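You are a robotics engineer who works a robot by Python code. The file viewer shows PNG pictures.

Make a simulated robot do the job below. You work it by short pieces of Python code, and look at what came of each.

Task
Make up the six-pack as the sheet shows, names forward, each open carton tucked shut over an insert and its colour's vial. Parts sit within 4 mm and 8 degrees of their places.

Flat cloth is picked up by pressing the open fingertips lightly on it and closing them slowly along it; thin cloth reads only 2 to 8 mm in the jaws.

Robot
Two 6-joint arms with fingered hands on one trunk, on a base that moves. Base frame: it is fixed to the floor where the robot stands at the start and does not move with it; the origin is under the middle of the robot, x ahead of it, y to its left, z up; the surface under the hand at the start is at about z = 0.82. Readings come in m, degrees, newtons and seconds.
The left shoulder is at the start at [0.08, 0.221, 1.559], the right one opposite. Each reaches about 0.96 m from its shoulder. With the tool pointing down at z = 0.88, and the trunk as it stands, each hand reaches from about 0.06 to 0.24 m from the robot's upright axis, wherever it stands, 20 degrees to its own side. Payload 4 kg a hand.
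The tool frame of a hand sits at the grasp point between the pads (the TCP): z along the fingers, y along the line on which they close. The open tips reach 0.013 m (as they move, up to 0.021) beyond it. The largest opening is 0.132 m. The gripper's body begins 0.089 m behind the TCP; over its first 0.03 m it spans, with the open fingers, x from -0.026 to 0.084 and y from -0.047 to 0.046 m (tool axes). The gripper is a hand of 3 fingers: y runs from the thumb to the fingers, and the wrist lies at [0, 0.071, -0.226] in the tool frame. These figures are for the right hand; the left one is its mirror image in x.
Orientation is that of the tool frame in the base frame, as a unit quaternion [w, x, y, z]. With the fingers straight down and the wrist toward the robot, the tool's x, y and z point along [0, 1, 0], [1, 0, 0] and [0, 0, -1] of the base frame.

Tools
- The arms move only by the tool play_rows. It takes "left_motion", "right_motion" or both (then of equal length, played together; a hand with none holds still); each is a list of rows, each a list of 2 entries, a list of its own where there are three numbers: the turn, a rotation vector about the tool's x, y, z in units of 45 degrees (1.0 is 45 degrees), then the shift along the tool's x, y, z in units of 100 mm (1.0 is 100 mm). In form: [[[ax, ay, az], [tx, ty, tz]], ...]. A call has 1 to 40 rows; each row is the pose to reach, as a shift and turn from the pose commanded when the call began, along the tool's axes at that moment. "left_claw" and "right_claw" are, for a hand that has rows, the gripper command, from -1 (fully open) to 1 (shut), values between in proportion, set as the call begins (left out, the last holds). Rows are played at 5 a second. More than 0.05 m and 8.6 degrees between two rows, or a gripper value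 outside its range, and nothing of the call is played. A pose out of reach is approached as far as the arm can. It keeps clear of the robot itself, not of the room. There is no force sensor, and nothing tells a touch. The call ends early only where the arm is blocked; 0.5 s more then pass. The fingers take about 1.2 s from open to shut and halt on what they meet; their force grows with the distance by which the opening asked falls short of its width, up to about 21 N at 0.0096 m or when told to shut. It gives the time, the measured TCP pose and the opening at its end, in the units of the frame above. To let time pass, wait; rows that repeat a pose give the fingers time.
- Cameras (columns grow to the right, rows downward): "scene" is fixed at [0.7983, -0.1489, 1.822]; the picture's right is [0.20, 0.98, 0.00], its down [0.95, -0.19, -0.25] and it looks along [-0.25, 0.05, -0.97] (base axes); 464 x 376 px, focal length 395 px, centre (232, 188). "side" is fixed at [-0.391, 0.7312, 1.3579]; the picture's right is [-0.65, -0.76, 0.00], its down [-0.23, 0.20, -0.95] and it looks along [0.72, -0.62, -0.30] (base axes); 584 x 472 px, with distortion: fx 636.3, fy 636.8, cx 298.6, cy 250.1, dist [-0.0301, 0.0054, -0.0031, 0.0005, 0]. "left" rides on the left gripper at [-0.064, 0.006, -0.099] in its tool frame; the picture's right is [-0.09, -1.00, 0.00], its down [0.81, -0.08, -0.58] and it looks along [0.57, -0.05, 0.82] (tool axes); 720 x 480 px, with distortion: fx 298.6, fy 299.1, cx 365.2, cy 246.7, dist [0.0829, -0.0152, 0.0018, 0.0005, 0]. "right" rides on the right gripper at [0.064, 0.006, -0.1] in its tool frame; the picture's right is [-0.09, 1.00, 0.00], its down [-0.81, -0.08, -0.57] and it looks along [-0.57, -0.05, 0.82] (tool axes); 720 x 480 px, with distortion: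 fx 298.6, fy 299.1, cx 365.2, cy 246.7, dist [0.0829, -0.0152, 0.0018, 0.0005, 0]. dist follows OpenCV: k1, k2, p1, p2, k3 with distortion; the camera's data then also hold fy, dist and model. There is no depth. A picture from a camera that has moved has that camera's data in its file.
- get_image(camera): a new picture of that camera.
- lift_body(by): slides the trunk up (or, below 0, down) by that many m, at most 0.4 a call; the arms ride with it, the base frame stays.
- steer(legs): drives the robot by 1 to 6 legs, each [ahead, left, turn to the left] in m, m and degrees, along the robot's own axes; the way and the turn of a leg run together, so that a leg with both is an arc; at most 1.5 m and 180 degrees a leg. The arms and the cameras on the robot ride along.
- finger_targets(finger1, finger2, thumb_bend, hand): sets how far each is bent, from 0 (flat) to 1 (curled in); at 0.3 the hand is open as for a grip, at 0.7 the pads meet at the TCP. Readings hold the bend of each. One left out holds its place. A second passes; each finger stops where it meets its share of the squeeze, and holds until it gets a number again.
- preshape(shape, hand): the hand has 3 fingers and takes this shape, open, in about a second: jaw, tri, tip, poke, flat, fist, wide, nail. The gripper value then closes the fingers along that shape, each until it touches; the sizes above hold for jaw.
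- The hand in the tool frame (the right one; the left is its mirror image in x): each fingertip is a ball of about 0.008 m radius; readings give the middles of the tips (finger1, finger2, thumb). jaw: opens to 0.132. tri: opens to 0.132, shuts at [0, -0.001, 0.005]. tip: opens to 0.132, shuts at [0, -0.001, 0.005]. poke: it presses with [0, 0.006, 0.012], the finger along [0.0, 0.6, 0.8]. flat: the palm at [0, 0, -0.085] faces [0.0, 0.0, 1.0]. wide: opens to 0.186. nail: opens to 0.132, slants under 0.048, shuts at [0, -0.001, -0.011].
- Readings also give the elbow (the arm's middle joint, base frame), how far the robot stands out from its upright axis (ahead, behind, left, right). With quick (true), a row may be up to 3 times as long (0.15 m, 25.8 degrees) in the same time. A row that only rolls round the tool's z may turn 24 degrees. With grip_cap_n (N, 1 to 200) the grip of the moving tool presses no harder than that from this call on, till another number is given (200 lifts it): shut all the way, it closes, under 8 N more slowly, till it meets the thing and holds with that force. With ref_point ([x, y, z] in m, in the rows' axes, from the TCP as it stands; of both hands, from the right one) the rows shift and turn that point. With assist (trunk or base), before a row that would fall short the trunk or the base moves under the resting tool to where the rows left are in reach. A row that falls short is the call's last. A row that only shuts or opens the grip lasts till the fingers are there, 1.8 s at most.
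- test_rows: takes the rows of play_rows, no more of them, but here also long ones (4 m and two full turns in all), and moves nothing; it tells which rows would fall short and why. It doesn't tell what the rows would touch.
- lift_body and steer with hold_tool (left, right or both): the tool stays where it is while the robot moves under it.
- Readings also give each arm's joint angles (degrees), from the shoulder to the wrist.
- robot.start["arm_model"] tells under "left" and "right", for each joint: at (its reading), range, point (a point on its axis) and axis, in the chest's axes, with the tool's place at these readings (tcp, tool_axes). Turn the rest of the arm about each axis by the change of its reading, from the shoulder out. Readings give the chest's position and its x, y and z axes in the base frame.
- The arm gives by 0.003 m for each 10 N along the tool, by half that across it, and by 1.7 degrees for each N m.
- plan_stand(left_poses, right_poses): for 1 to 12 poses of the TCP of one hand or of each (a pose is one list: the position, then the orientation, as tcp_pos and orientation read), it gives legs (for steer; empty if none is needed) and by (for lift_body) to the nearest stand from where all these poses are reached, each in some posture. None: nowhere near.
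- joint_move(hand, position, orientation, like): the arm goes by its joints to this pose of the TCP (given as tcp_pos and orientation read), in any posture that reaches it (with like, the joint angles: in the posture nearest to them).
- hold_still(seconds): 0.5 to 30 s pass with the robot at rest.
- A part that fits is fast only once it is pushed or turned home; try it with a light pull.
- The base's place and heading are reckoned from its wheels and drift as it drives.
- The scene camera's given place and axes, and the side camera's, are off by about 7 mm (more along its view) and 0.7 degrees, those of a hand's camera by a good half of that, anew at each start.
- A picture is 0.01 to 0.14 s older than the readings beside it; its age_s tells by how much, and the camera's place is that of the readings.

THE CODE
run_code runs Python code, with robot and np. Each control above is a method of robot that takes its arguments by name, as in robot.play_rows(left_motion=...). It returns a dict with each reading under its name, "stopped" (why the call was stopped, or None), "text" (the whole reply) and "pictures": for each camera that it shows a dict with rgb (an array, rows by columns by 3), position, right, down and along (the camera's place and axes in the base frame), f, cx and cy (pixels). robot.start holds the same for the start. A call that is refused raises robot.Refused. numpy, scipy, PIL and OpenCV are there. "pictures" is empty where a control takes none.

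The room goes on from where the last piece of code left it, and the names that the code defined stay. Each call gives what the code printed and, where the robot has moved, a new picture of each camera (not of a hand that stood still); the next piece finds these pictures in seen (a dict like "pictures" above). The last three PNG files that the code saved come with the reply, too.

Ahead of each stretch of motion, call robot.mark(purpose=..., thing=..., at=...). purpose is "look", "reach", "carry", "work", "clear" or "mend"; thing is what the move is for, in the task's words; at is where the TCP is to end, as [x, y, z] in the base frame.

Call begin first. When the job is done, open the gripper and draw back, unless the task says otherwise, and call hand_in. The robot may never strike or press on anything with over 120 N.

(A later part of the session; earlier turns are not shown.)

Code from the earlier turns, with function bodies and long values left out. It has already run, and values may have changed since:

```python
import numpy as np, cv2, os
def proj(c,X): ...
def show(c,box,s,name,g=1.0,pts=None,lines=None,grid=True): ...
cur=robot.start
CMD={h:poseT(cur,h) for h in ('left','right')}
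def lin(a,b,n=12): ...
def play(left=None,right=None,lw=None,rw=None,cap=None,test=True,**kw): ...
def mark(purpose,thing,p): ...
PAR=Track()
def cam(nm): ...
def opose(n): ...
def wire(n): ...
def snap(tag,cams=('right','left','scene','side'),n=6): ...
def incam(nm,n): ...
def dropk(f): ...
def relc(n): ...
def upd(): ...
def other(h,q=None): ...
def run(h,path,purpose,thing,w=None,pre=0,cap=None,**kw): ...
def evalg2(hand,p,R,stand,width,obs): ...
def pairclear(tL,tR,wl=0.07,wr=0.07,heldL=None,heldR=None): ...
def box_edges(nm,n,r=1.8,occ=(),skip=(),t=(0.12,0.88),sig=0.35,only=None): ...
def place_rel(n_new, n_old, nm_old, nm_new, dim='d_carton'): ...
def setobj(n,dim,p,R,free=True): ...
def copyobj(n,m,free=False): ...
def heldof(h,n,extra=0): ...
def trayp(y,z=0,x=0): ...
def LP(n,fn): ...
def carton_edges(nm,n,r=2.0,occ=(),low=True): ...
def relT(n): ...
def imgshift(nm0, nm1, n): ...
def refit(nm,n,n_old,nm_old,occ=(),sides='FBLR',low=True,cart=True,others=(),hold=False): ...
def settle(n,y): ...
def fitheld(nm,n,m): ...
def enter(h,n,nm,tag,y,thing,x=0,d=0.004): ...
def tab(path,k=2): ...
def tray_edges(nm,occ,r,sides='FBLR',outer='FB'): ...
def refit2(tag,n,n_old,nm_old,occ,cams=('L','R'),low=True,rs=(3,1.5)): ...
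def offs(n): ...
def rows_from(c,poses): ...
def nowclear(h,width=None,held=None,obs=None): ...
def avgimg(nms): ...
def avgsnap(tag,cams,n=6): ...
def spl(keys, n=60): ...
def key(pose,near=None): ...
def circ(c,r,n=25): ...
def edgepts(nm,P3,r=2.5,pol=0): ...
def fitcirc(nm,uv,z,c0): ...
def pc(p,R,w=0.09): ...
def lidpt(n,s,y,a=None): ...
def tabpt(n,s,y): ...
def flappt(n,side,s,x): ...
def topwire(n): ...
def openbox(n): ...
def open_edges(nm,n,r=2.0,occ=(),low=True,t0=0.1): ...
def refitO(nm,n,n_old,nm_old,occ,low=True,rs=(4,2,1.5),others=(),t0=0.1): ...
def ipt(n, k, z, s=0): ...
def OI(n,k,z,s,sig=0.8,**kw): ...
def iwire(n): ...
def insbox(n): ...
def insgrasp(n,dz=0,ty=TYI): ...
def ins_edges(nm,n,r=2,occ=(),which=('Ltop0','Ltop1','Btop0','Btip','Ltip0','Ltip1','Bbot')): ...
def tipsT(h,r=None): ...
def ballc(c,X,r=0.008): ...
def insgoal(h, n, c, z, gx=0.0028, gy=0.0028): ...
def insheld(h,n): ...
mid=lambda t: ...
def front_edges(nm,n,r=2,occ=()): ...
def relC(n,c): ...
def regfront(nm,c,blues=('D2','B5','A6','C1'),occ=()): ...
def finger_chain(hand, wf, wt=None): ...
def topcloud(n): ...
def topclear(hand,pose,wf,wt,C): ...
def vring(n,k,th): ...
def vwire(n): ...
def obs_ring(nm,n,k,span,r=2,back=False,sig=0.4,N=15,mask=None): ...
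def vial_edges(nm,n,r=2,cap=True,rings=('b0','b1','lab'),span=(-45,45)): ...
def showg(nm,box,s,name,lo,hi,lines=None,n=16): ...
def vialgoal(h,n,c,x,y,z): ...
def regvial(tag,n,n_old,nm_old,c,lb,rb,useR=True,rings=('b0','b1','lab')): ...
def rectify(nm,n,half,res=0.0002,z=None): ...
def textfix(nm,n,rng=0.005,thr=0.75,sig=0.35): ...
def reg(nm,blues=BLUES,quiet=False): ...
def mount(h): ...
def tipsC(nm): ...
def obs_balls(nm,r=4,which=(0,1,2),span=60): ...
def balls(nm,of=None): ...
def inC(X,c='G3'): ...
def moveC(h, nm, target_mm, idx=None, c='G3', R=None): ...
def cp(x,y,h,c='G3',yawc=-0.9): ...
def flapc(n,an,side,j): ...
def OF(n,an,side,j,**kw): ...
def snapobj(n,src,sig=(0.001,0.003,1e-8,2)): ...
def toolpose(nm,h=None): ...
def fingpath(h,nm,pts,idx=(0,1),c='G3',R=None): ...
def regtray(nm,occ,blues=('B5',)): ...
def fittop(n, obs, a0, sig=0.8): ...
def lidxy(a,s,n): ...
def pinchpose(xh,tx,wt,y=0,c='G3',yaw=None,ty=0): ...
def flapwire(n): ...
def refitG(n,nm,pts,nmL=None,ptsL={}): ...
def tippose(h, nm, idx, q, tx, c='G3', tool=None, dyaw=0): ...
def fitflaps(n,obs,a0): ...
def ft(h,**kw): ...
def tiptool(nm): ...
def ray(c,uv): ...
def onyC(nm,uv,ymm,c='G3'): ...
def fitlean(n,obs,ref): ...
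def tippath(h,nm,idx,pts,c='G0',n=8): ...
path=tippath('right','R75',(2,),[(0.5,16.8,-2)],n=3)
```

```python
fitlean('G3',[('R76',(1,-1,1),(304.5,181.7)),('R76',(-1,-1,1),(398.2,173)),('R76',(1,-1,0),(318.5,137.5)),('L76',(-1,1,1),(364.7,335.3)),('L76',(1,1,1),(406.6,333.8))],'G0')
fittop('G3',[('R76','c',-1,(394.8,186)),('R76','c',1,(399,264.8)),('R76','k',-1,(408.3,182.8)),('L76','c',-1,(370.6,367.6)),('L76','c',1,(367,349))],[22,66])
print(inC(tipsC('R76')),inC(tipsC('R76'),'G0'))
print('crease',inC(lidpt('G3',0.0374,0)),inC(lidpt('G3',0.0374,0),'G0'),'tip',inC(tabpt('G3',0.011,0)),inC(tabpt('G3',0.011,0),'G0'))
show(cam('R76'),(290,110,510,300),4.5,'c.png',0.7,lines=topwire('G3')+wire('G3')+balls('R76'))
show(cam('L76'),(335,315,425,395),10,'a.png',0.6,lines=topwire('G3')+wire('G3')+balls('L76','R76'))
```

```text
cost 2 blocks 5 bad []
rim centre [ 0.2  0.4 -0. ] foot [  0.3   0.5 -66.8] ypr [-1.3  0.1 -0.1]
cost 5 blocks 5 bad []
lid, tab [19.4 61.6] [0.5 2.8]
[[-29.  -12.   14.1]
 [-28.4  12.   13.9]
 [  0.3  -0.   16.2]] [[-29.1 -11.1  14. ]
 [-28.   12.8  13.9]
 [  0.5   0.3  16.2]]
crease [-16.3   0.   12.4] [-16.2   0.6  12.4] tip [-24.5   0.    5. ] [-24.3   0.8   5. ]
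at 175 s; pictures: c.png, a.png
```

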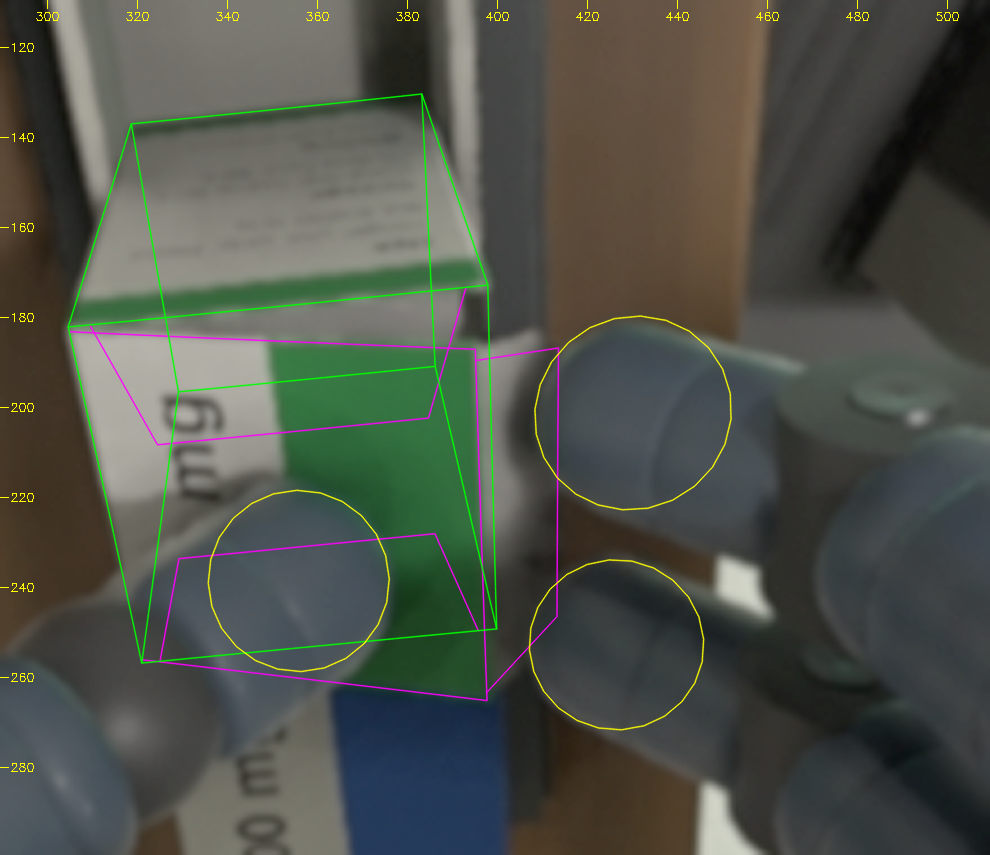

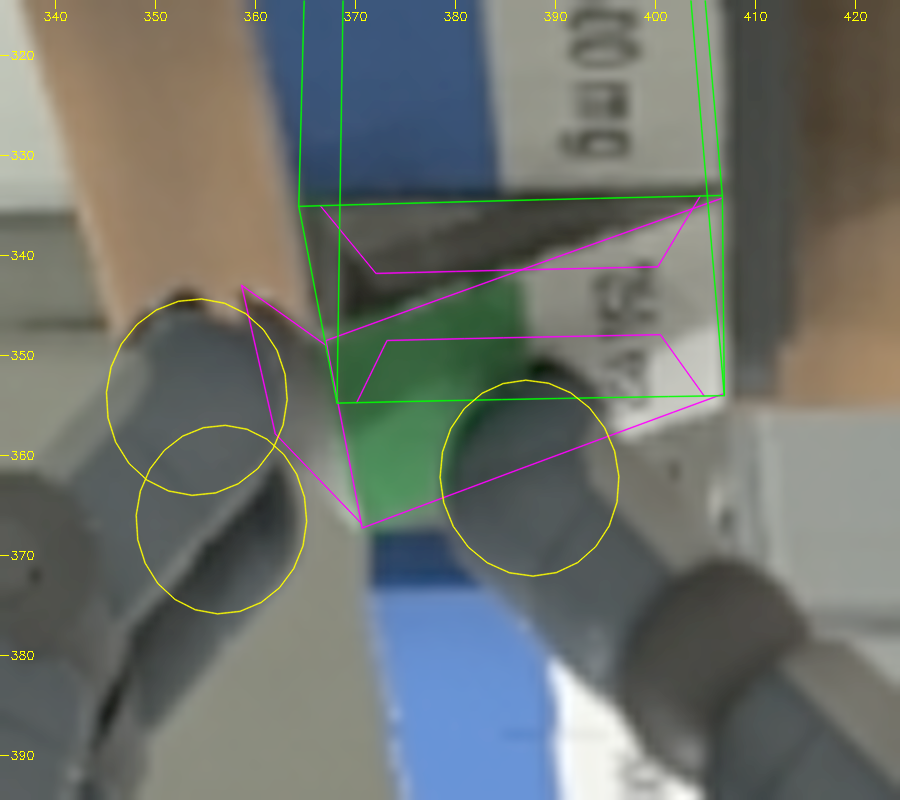

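```python
path=tippath('right','R76',(2,),[(1.3,17.7,6.5)],n=5)
mark('work','green carton tab',path[-1][0])
r=play(right=path[1:],cap=8)
def look2(t,n='G3',ref='G0'):
    snap(t,('right','left'))
    reg('L%d'%t,('C1','D2'));regtray('R%d'%t,[n])
    print(inC(tipsC('R%d'%t),ref),cur['right_bend'],cur['right_fingertips'])
look2(77)
show(cam('R77'),(290,110,510,300),4.5,'c.png',0.7)
show(cam('L77'),(335,315,425,395),10,'a.png',0.6)
```

```text
t 176.3 stopped None stand [  0.0668  -0.2351 -23.8      1.5589]
  left [ 0.3634 -0.1636  0.9373] err mm [-1.6  1.4 -2.7] deg [ 0.43 -0.14  0.25] w 0.0207 q [  -8.   -45.3  123.3   -9.6  -37.8 -150.9]
  right [ 0.351  -0.3456  0.9164] err mm [1.5 0.6 0.5] deg [ 0.12 -0.15  0.3 ] w 0.0155 q [ -55.3  -20.8  106.6  -31.   -48.1 -134.9]
L77 4 fixes, rest mm 0.4 [-1.79  0.43  0.3   0.    0.12 -0.02]
cost 10 blocks 7 bad []
[[-25.8 -11.1  12.1]
 [-25.9  12.9  12.1]
 [  0.6   0.5  18.5]] [0.6, 0.6, 0.74] [[0.0121, 0.0245, 0.0052], [-0.0123, 0.025, 0.0057], [0.0, -0.0023, 0.0017]]
at 176 s; pictures: scene, right, side, c.png, a.png
```

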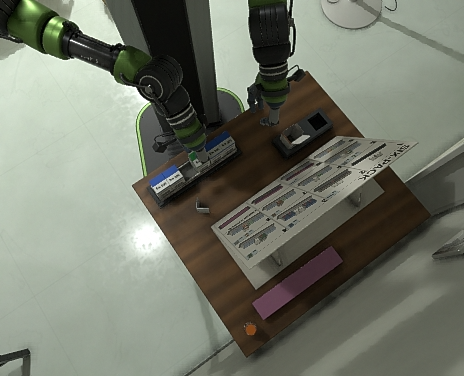

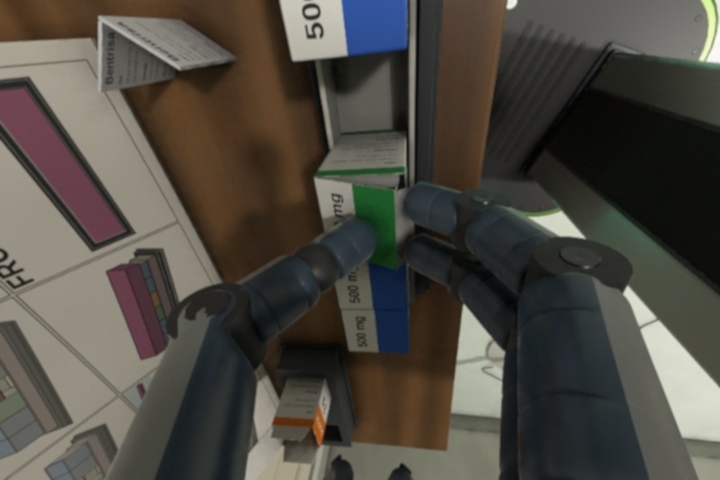

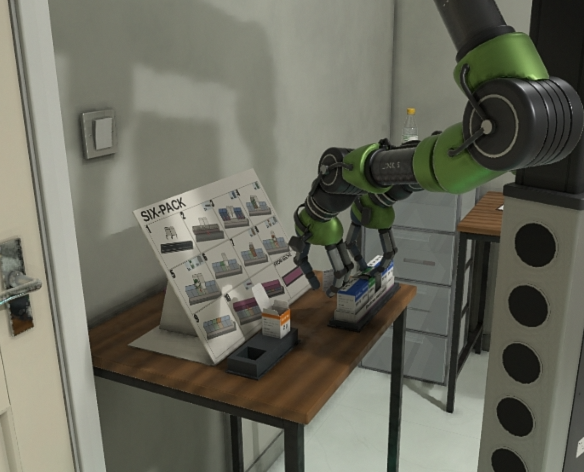

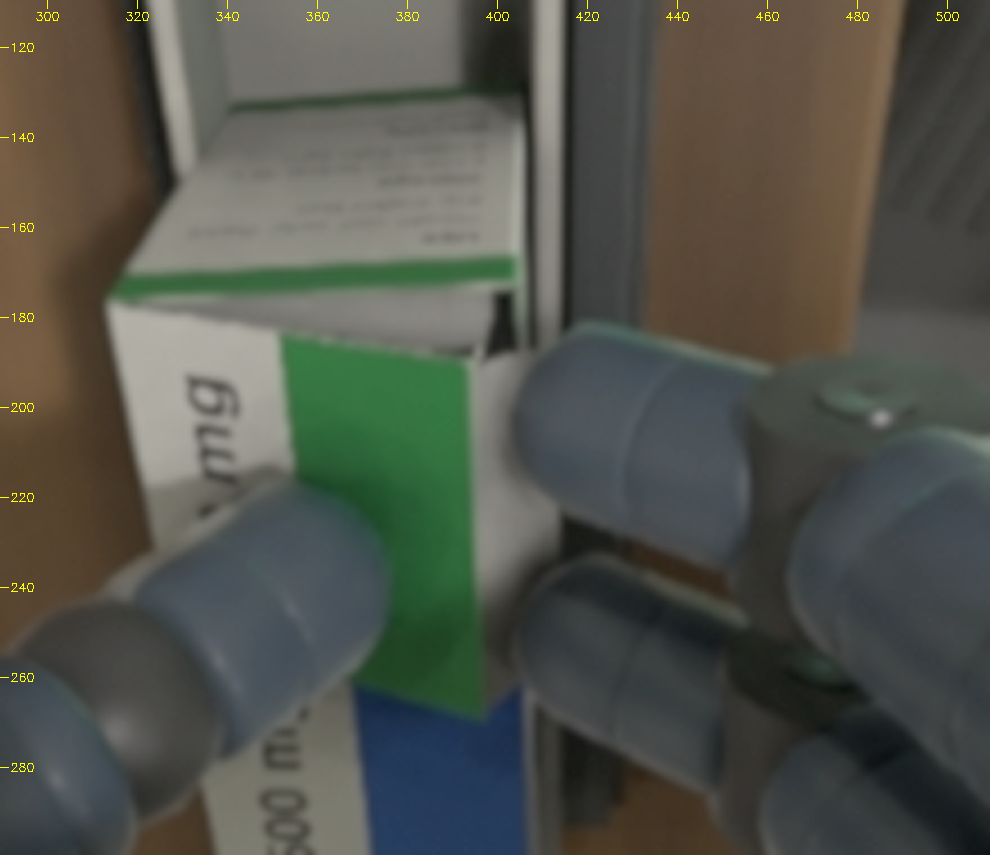

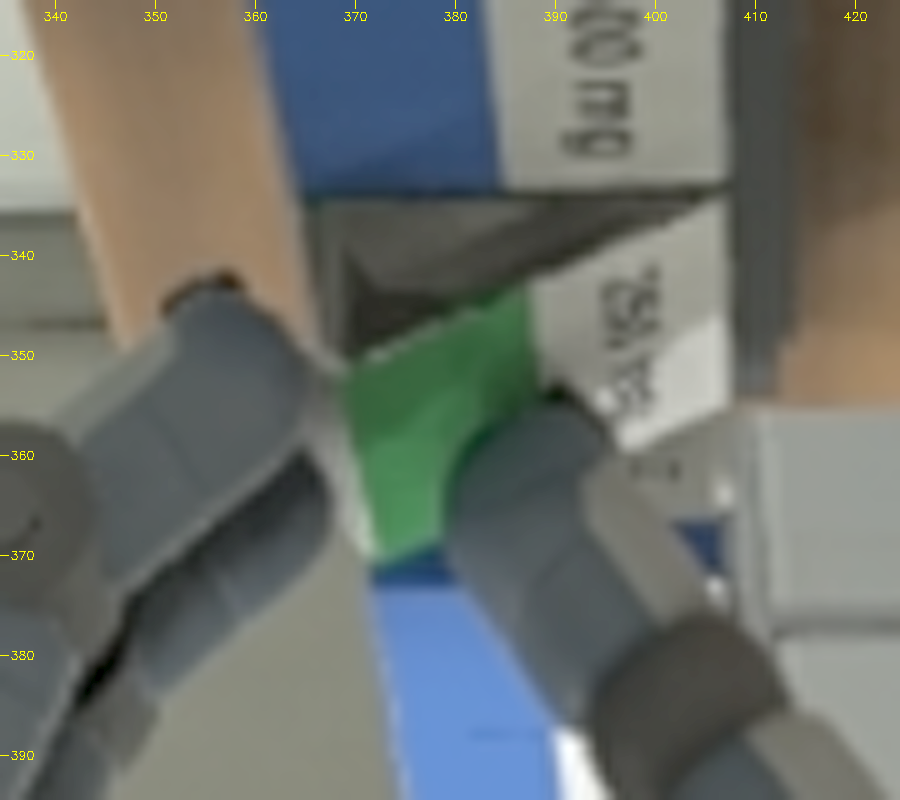

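```python
def state(t,n='G3',ref='G0'):
    print('tips',inC(tipsC('R%d'%t),n).tolist(),inC(tipsC('R%d'%t),ref).tolist())
    print('crease',inC(lidpt(n,0.0374,0),n),inC(lidpt(n,0.0374,0),ref),'tip',inC(tabpt(n,0.011,0),n),inC(tabpt(n,0.011,0),ref))
    a=np.radians(PAR['a_'+n][0]);th=inC(tipsC('R%d'%t)[2],n);fi=inC(tipsC('R%d'%t)[:2].mean(0),n);cr=inC(lidpt(n,0.0374,0),n)
    print('thumb s,n',round((18.95-th[0])*np.cos(a)+th[2]*np.sin(a),1),round(th[2]*np.cos(a)-(18.95-th[0])*np.sin(a),1))
    v=fi-cr;D=np.hypot(v[0],v[2]);print('ball-crease D',D.round(1),'tab dir from tangent',np.degrees(np.arctan2(v[2],-v[0])-np.arcsin(min(1,8.3/D))).round(1))
fitlean('G3',[('R77',(1,-1,1),(313,176.3)),('R77',(-1,-1,1),(405,171.8)),('R77',(1,-1,0),(340.5,132.5)),('L77',(-1,1,1),(365.2,335.3)),('L77',(1,1,1),(407.3,333.6))],'G0')
fittop('G3',[('R77','c',-1,(393.4,189.5)),('R77','c',1,(397,269.6)),('L77','c',-1,(372.3,371.6)),('L77','c',1,(368.8,352))],[24,80])
state(77)
show(cam('R77'),(370,160,440,290),8,'c.png',0.6,lines=topwire('G3')+wire('G3')+balls('R77'))
show(cam('R77'),(370,160,440,290),8,'b.png',0.6)
show(cam('L77'),(345,330,385,380),20,'a.png',0.6)
```

```text
cost 2 blocks 5 bad []
rim centre [ 0.3  0.3 -0. ] foot [  0.6   0.5 -66.8] ypr [-0.8  0.1 -0.3]
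cost 2 blocks 4 bad []
lid, tab [24.7 80. ] [ 0.4 30. ]
tips [[-25.9, -11.7, 12.3], [-26.3, 12.4, 12.2], [0.4, 0.2, 18.6]] [[-25.8, -11.1, 12.1], [-25.9, 12.9, 12.1], [0.6, 0.5, 18.5]]
crease [-15.    0.   15.6] [-14.8   0.4  15.5] tip [-21.3   0.    6.6] [-21.    0.5   6.4]
thumb s,n 24.6 9.2
ball-crease D 11.6 tab dir from tangent -62.3
at 176 s; pictures: c.png, b.png, a.png
```

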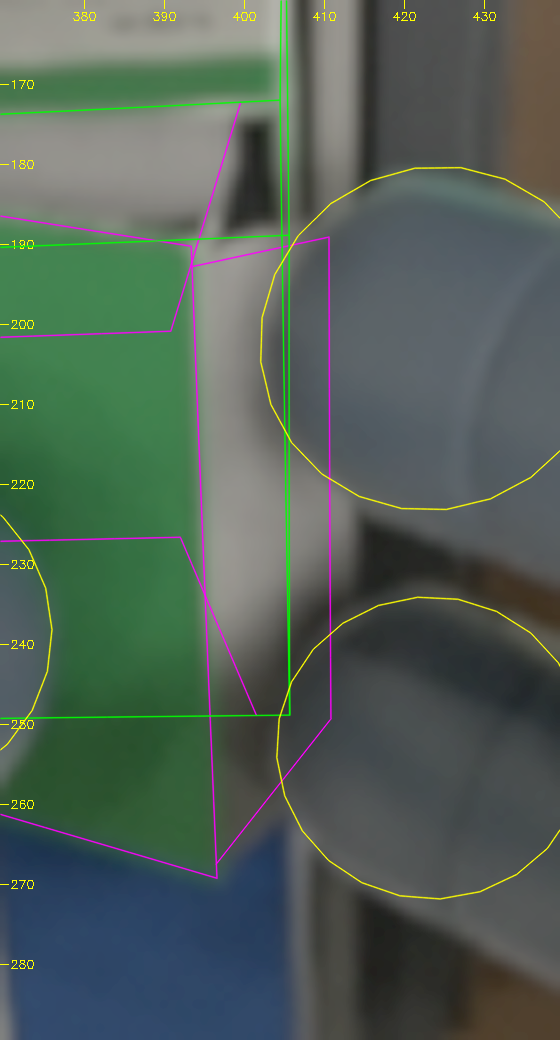

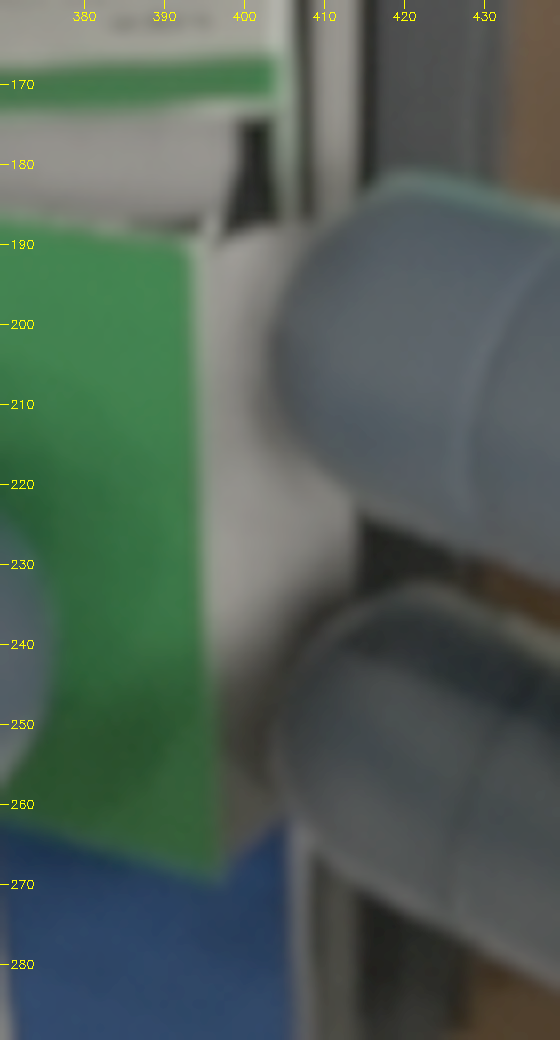

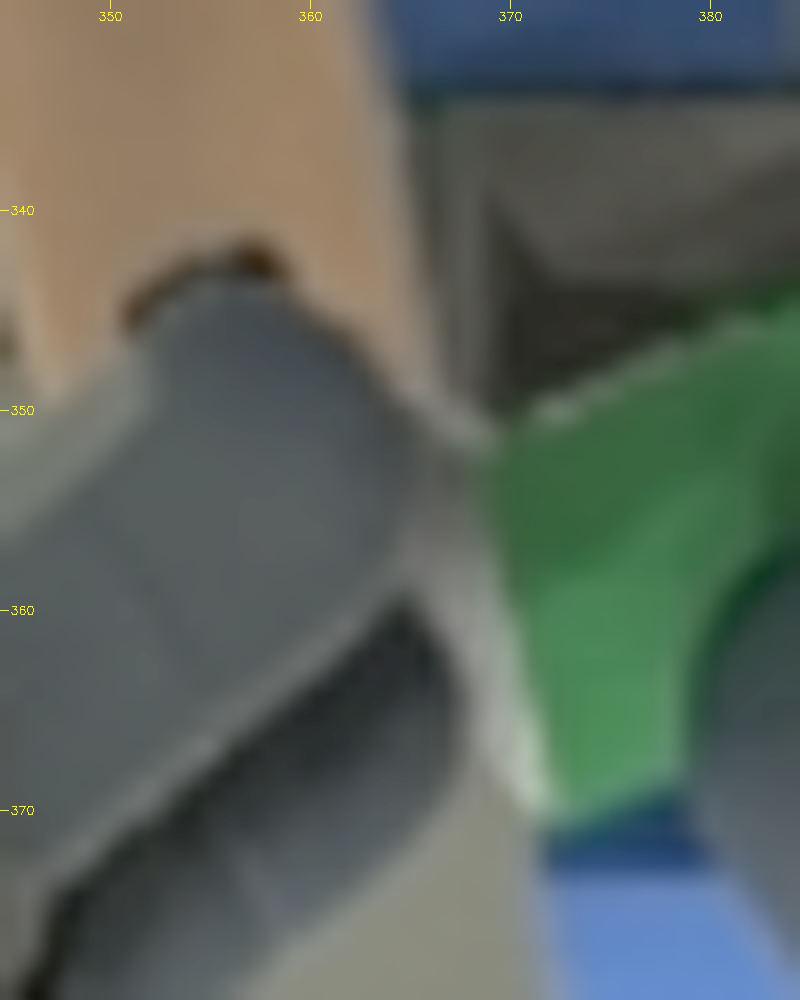

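```python
def tabfromu(nm,n,uv):
    out=[]
    for b in np.arange(40,140,0.5):
        PAR['a_'+n][1]=b;q=proj(cam(nm),[tabpt(n,0.011,y) for y in np.linspace(-0.014,0.014,9)]);o=np.argsort(q[:,1]);out.append((abs(np.interp(uv[1],q[o,1],q[o,0])-uv[0]),b))
    PAR['a_'+n][1]=min(out)[1];print('tab',PAR['a_'+n][1],'dir',PAR['a_'+n][0]-PAR['a_'+n][1])
tabfromu('R77','G3',(414.3,227));state(77)
def tabwire(n):
    return [([tabpt(n,0,.0178),tabpt(n,.0078,.0178),tabpt(n,.011,.0142),tabpt(n,.011,-.0142),tabpt(n,.0078,-.0178),tabpt(n,0,-.0178),tabpt(n,0,.0178)],(255,0,255))]
show(cam('R77'),(370,160,440,290),8,'c.png',0.6,lines=tabwire('G3')+wire('G3')+balls('R77'))
show(cam('L77'),(345,330,385,380),20,'a.png',0.6,lines=tabwire('G3')+wire('G3')+balls('L77','R77'))
```

```text
tab 70.0 dir -45.340514238482726
tips [[-25.9, -11.7, 12.3], [-26.3, 12.4, 12.2], [0.4, 0.2, 18.6]] [[-25.8, -11.1, 12.1], [-25.9, 12.9, 12.1], [0.6, 0.5, 18.5]]
crease [-15.    0.   15.6] [-14.8   0.4  15.5] tip [-22.8  -0.    7.8] [-22.5   0.5   7.6]
thumb s,n 24.6 9.2
ball-crease D 11.6 tab dir from tangent -62.3
at 176 s; pictures: c.png, a.png
```

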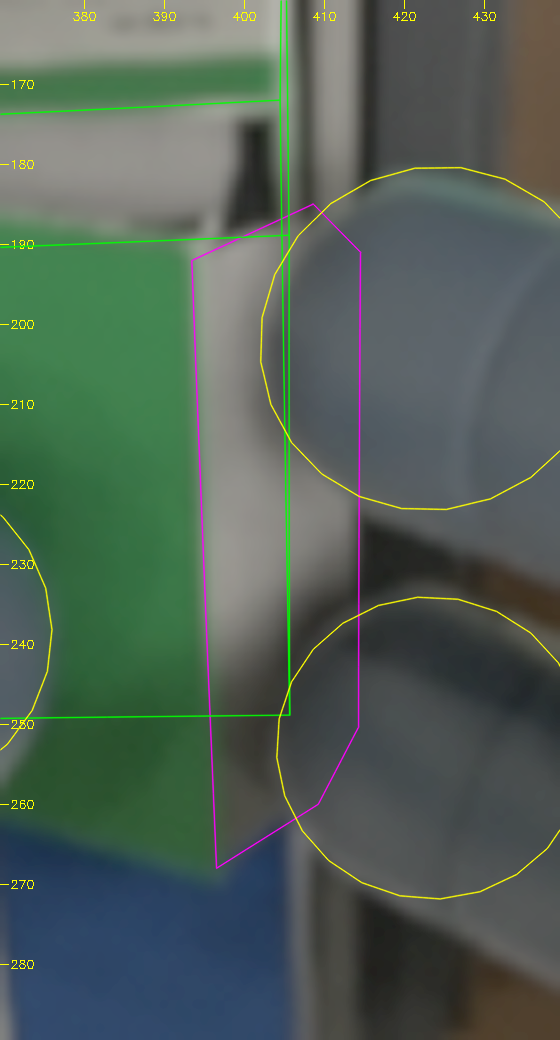

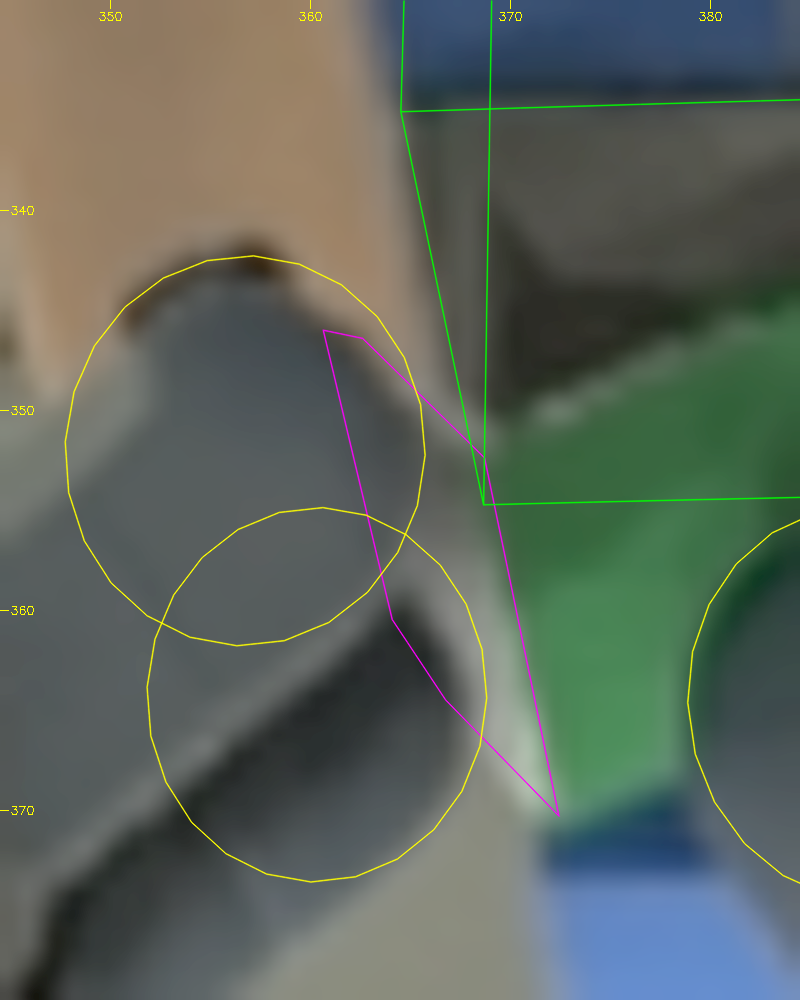

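```python
path=tippath('right','R77',(2,),[(4.2,16.9,7)],n=4)
mark('work','green carton tab',path[-1][0])
r=play(right=path[1:],cap=8)
look2(78)
show(cam('R78'),(290,110,510,300),4.5,'c.png',0.7)
show(cam('L78'),(335,315,425,395),10,'a.png',0.6)
```

```text
t 177.2 stopped None stand [  0.0668  -0.2351 -23.8      1.5589]
  left [ 0.3635 -0.1635  0.9372] err mm [-1.5  1.5 -2.8] deg [ 0.43 -0.14  0.25] w 0.0207 q [  -8.   -45.3  123.3   -9.6  -37.8 -150.9]
  right [ 0.3548 -0.3474  0.9136] err mm [ 1.7 -0.7 -0.6] deg [-0.13 -0.09  0.22] w 0.0155 q [ -55.   -20.4  105.8  -31.5  -47.5 -134.8]
L78 4 fixes, rest mm 0.4 [-1.72  0.37  0.32 -0.    0.11 -0.02]
cost 11 blocks 8 bad []
[[-22.  -11.8  10. ]
 [-22.2  12.2   9.8]
 [  4.4  -0.2  16.4]] [0.6, 0.6, 0.74] [[0.0121, 0.0245, 0.0052], [-0.0123, 0.025, 0.0057], [0.0, -0.0023, 0.0017]]
at 177 s; pictures: scene, right, side, c.png, a.png
```

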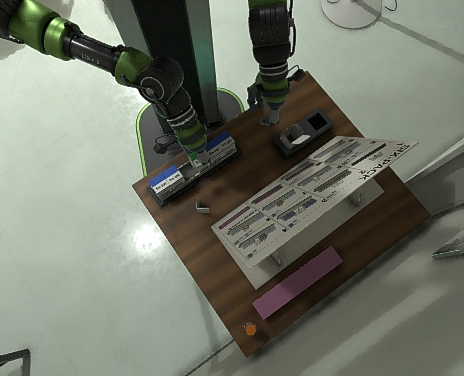

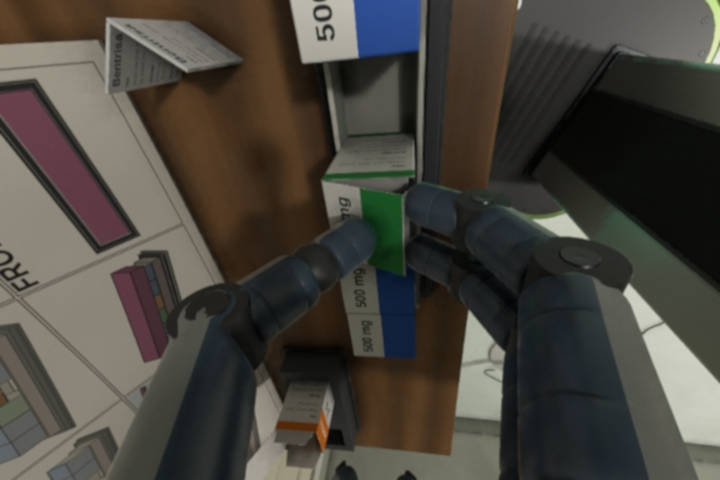

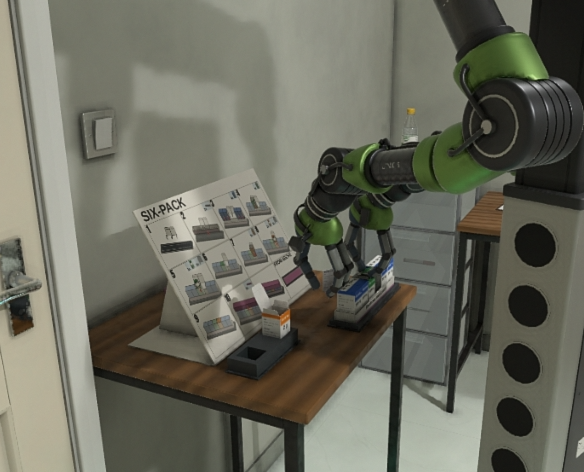

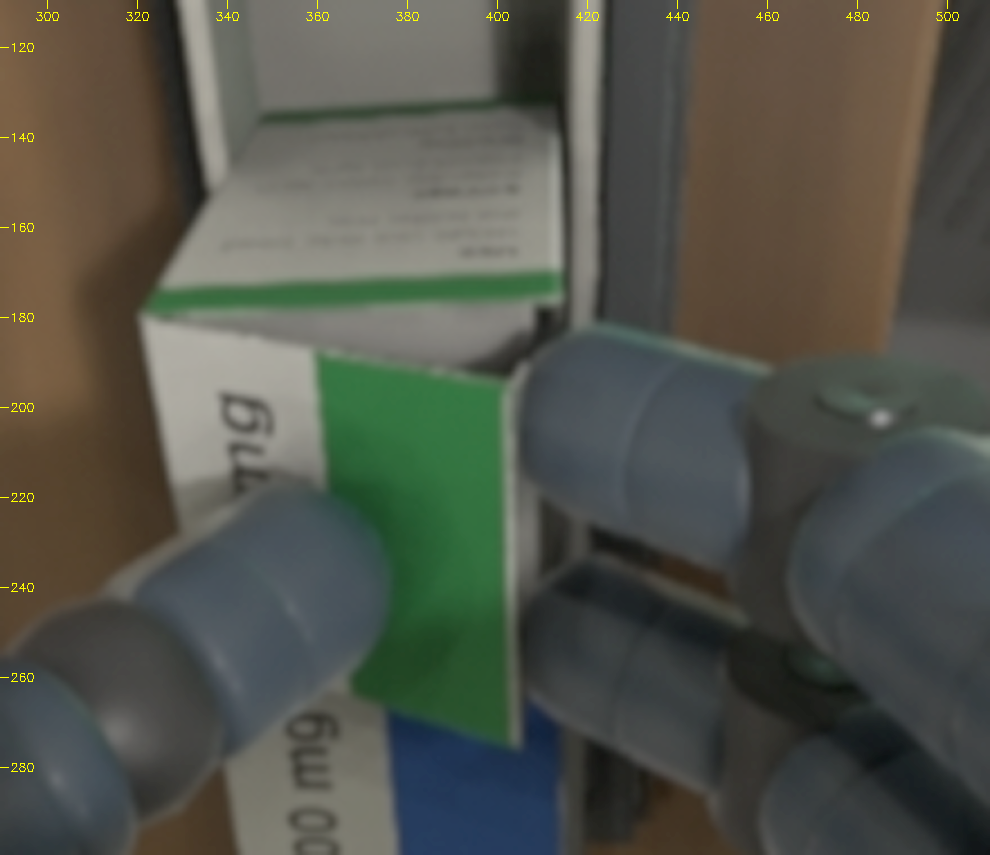

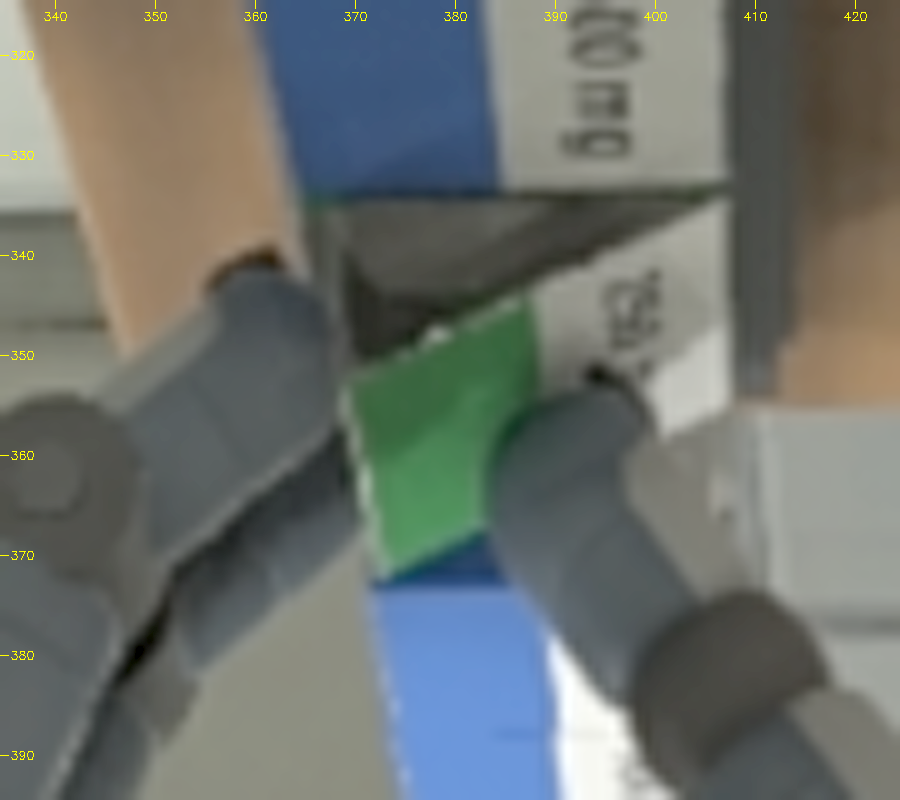

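```python
fitlean('G3',[('R78',(1,-1,1),(320.7,179.3)),('R78',(-1,-1,1),(414.7,175.5)),('R78',(1,-1,0),(348,135)),('L78',(-1,1,1),(365.2,335.3)),('L78',(1,1,1),(407.3,333.6))],'G0')
fittop('G3',[('R78','c',-1,(401.5,193.7)),('R78','c',1,(404,275.8)),('L78','c',-1,(373,372.6)),('L78','c',1,(369.3,352.7))],[24,100])
tabfromu('R78','G3',(409.5,229));state(78)
show(cam('R78'),(380,160,450,290),8,'c.png',0.5,lines=tabwire('G3')+wire('G3')+balls('R78'))
show(cam('R78'),(380,160,450,290),8,'b.png',0.5)
show(cam('L78'),(345,330,385,380),20,'a.png',0.5)
```

```text
cost 3 blocks 5 bad []
rim centre [ 0.4  0.4 -0. ] foot [  0.1   0.6 -66.8] ypr [-0.9  0.2  0.2]
cost 4 blocks 4 bad []
lid, tab [ 26. 100.] [ 0.5 30. ]
tab 103.0 dir -76.96631706051068
tips [[-22.4, -12.4, 10.0], [-22.8, 11.6, 9.7], [3.9, -0.4, 16.5]] [[-22.0, -11.8, 10.0], [-22.2, 12.2, 9.8], [4.4, -0.2, 16.4]]
crease [-14.7  -0.   16.4] [-14.2   0.5  16.4] tip [-17.1  -0.    5.7] [-16.7   0.5   5.7]
thumb s,n 20.8 8.2
ball-crease D 10.3 tab dir from tangent -93.6
at 177 s; pictures: c.png, b.png, a.png
```

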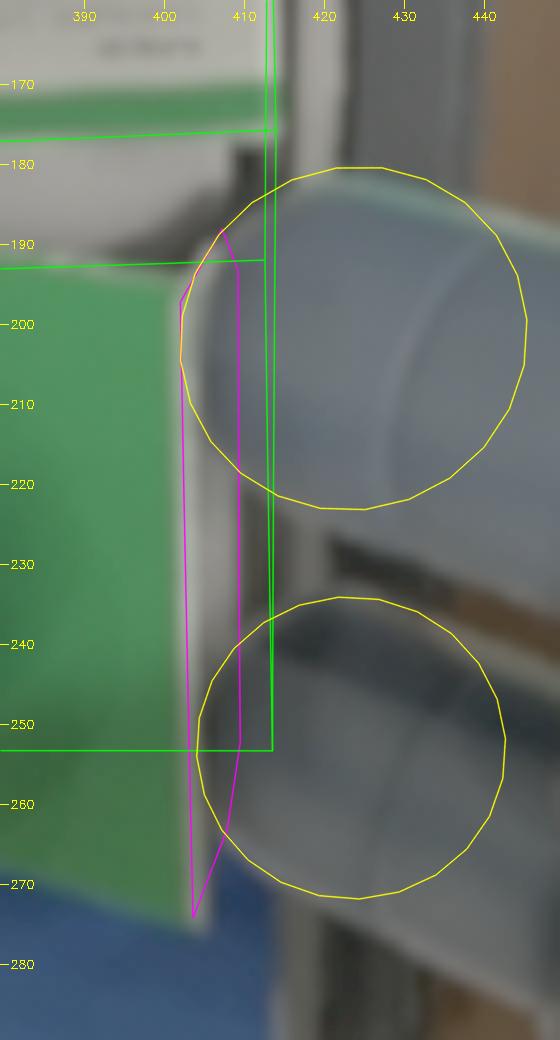

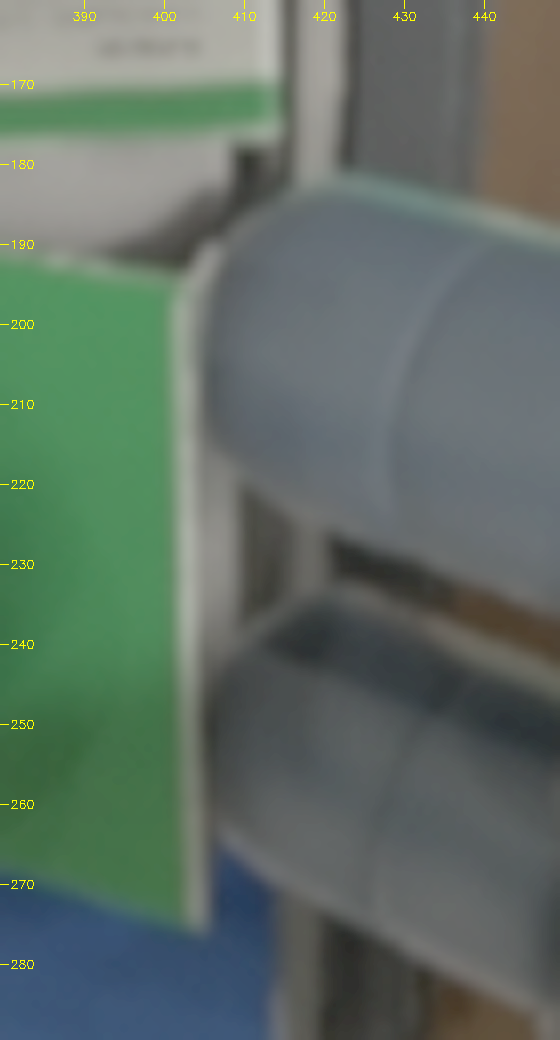

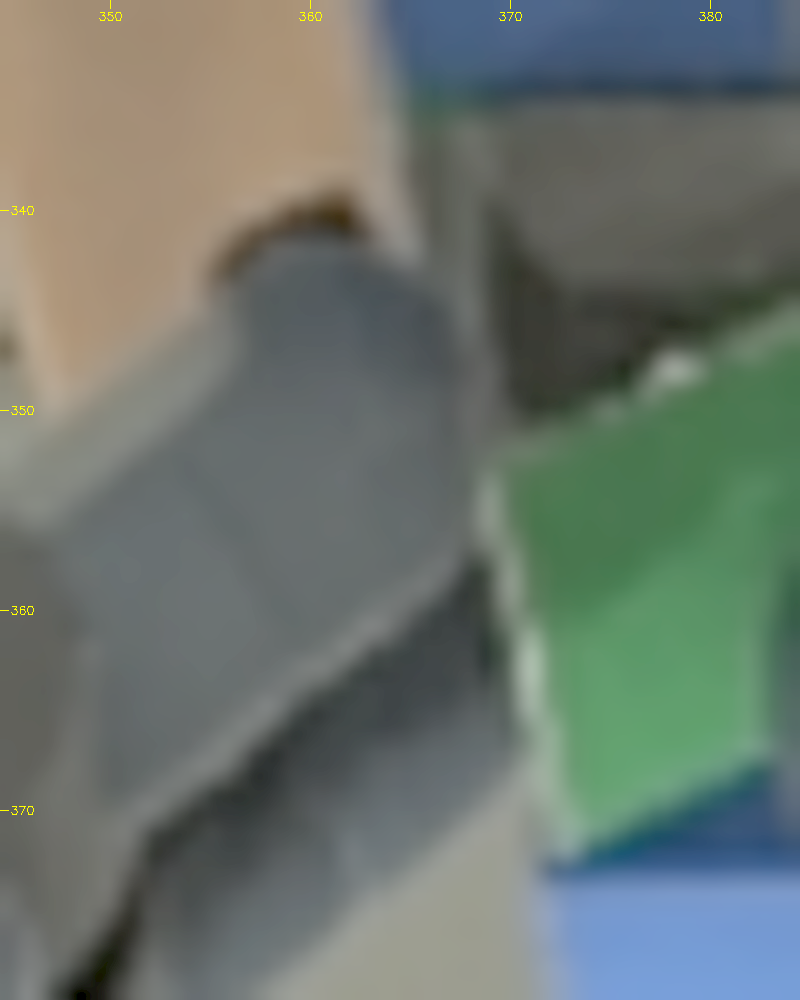

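```python
p,Rc=opose('G0')
def nudge(h,dx,dz,dy=0,n=2,ref='G0'):
    p,Rc=opose(ref);goal=(CMD[h][0]+Rc@np.array([dx,dy,dz])/1000,CMD[h][1]);return lin(CMD[h],goal,n+1)[1:]
pp_=nudge('right',-0.1,-2.1)
mark('work','green carton tab',pp_[-1][0])
r=play(right=pp_,cap=8)
look2(79)
show(cam('R79'),(290,110,510,300),4.5,'c.png',0.6)
show(cam('L79'),(335,315,425,395),10,'a.png',0.6)
```

```text
t 177.9 stopped None stand [  0.0668  -0.2351 -23.8      1.5589]
  left [ 0.3635 -0.1635  0.9372] err mm [-1.5  1.5 -2.8] deg [ 0.43 -0.14  0.25] w 0.0207 q [  -8.   -45.3  123.3   -9.6  -37.8 -150.9]
  right [ 0.3546 -0.3479  0.9122] err mm [ 1.6 -1.2  0.1] deg [-0.13 -0.09  0.22] w 0.0156 q [ -55.   -20.4  105.5  -31.7  -47.2 -134.6]
L79 4 fixes, rest mm 0.4 [-1.84  0.39  0.32 -0.    0.12 -0.02]
cost 14 blocks 8 bad []
[[-22.2 -12.3   8.4]
 [-22.4  11.7   8.2]
 [  4.2  -0.6  14.9]] [0.6, 0.6, 0.74] [[0.0121, 0.0245, 0.0052], [-0.0123, 0.025, 0.0057], [0.0, -0.0023, 0.0017]]
at 178 s; pictures: scene, side, c.png, a.png
```

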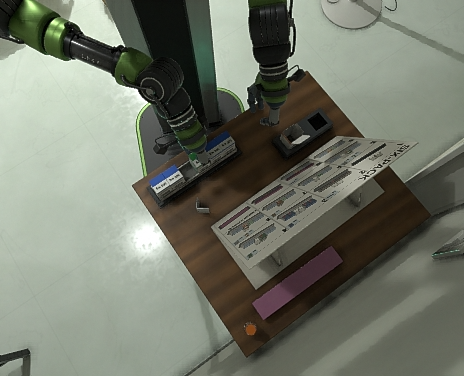

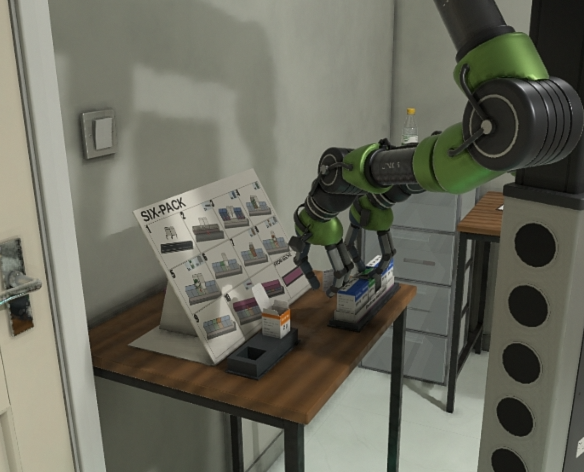

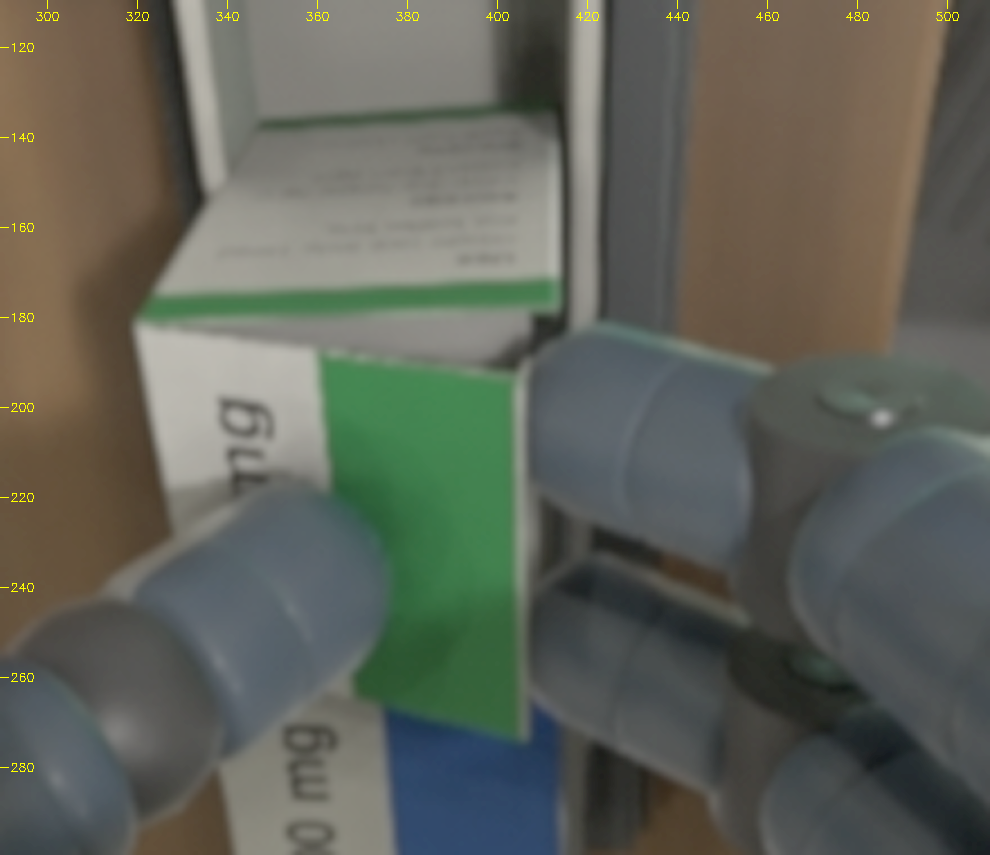

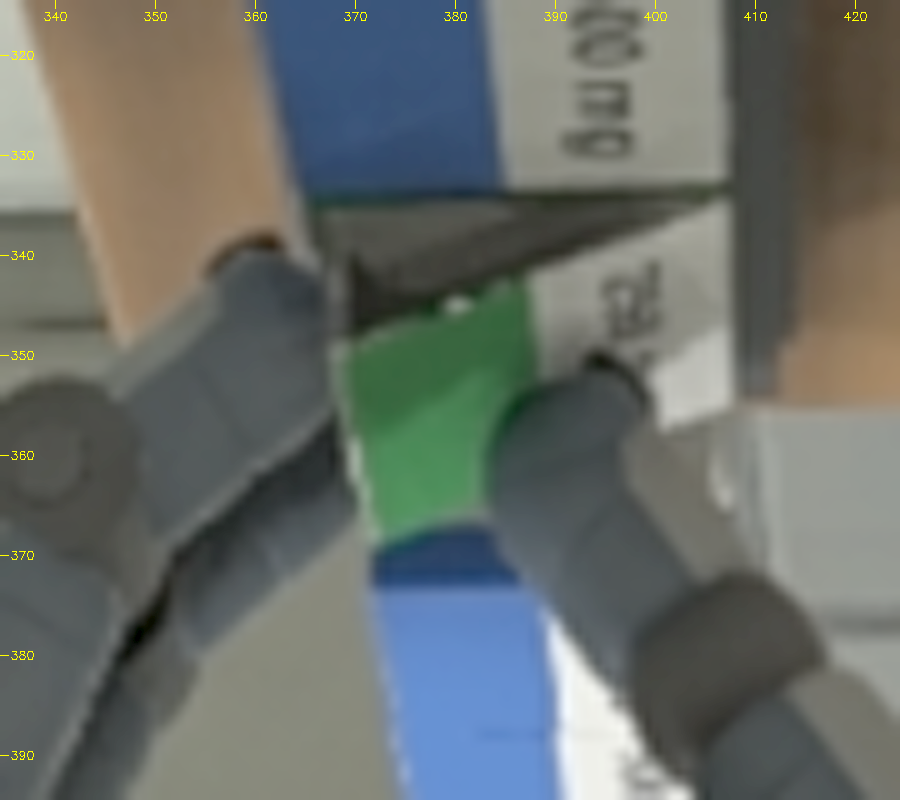

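```python
fitlean('G3',[('R79',(1,-1,1),(319.3,181)),('R79',(-1,-1,1),(414.3,177)),('R79',(1,-1,0),(347,136.6)),('L79',(-1,1,1),(365.4,335.3)),('L79',(1,1,1),(407.6,333.6))],'G0')
fittop('G3',[('R79','c',-1,(404,192.6)),('R79','c',1,(405.3,274.5)),('L79','c',-1,(372.3,369.2)),('L79','c',1,(368.6,349.5))],[22,100])
tabfromu('R79','G3',(409.2,229));state(79)
show(cam('R79'),(380,160,450,290),8,'c.png',0.5,lines=tabwire('G3')+wire('G3')+balls('R79'))
show(cam('R79'),(380,160,450,290),8,'b.png',0.5)
print(cam('R79')['rgb'][226:232,400:424].mean((0,2)).round(0))
```

```text
cost 4 blocks 5 bad []
rim centre [ 0.5  0.  -0.1] foot [  0.5   0.3 -66.9] ypr [-0.7  0.2 -0. ]
cost 4 blocks 4 bad []
lid, tab [ 22.1 100. ] [ 0.5 30. ]
tab 104.0 dir -81.92472920573529
tips [[-22.6, -12.5, 8.6], [-22.9, 11.5, 8.3], [3.7, -0.6, 15.1]] [[-22.2, -12.3, 8.4], [-22.4, 11.7, 8.2], [4.2, -0.6, 14.9]]
crease [-15.7   0.   14.1] [-15.2   0.1  13.9] tip [-17.2  -0.    3.2] [-16.8   0.1   3. ]
thumb s,n 19.8 8.3
ball-crease D 9.0 tab dir from tangent -104.9
[48. 49. 49. 53. 72. 92. 92. 77. 66. 50. 30. 20. 17. 14. 16. 21. 25. 31. 34. 34. 30. 22. 16. 16.]
at 178 s; pictures: c.png, b.png
```

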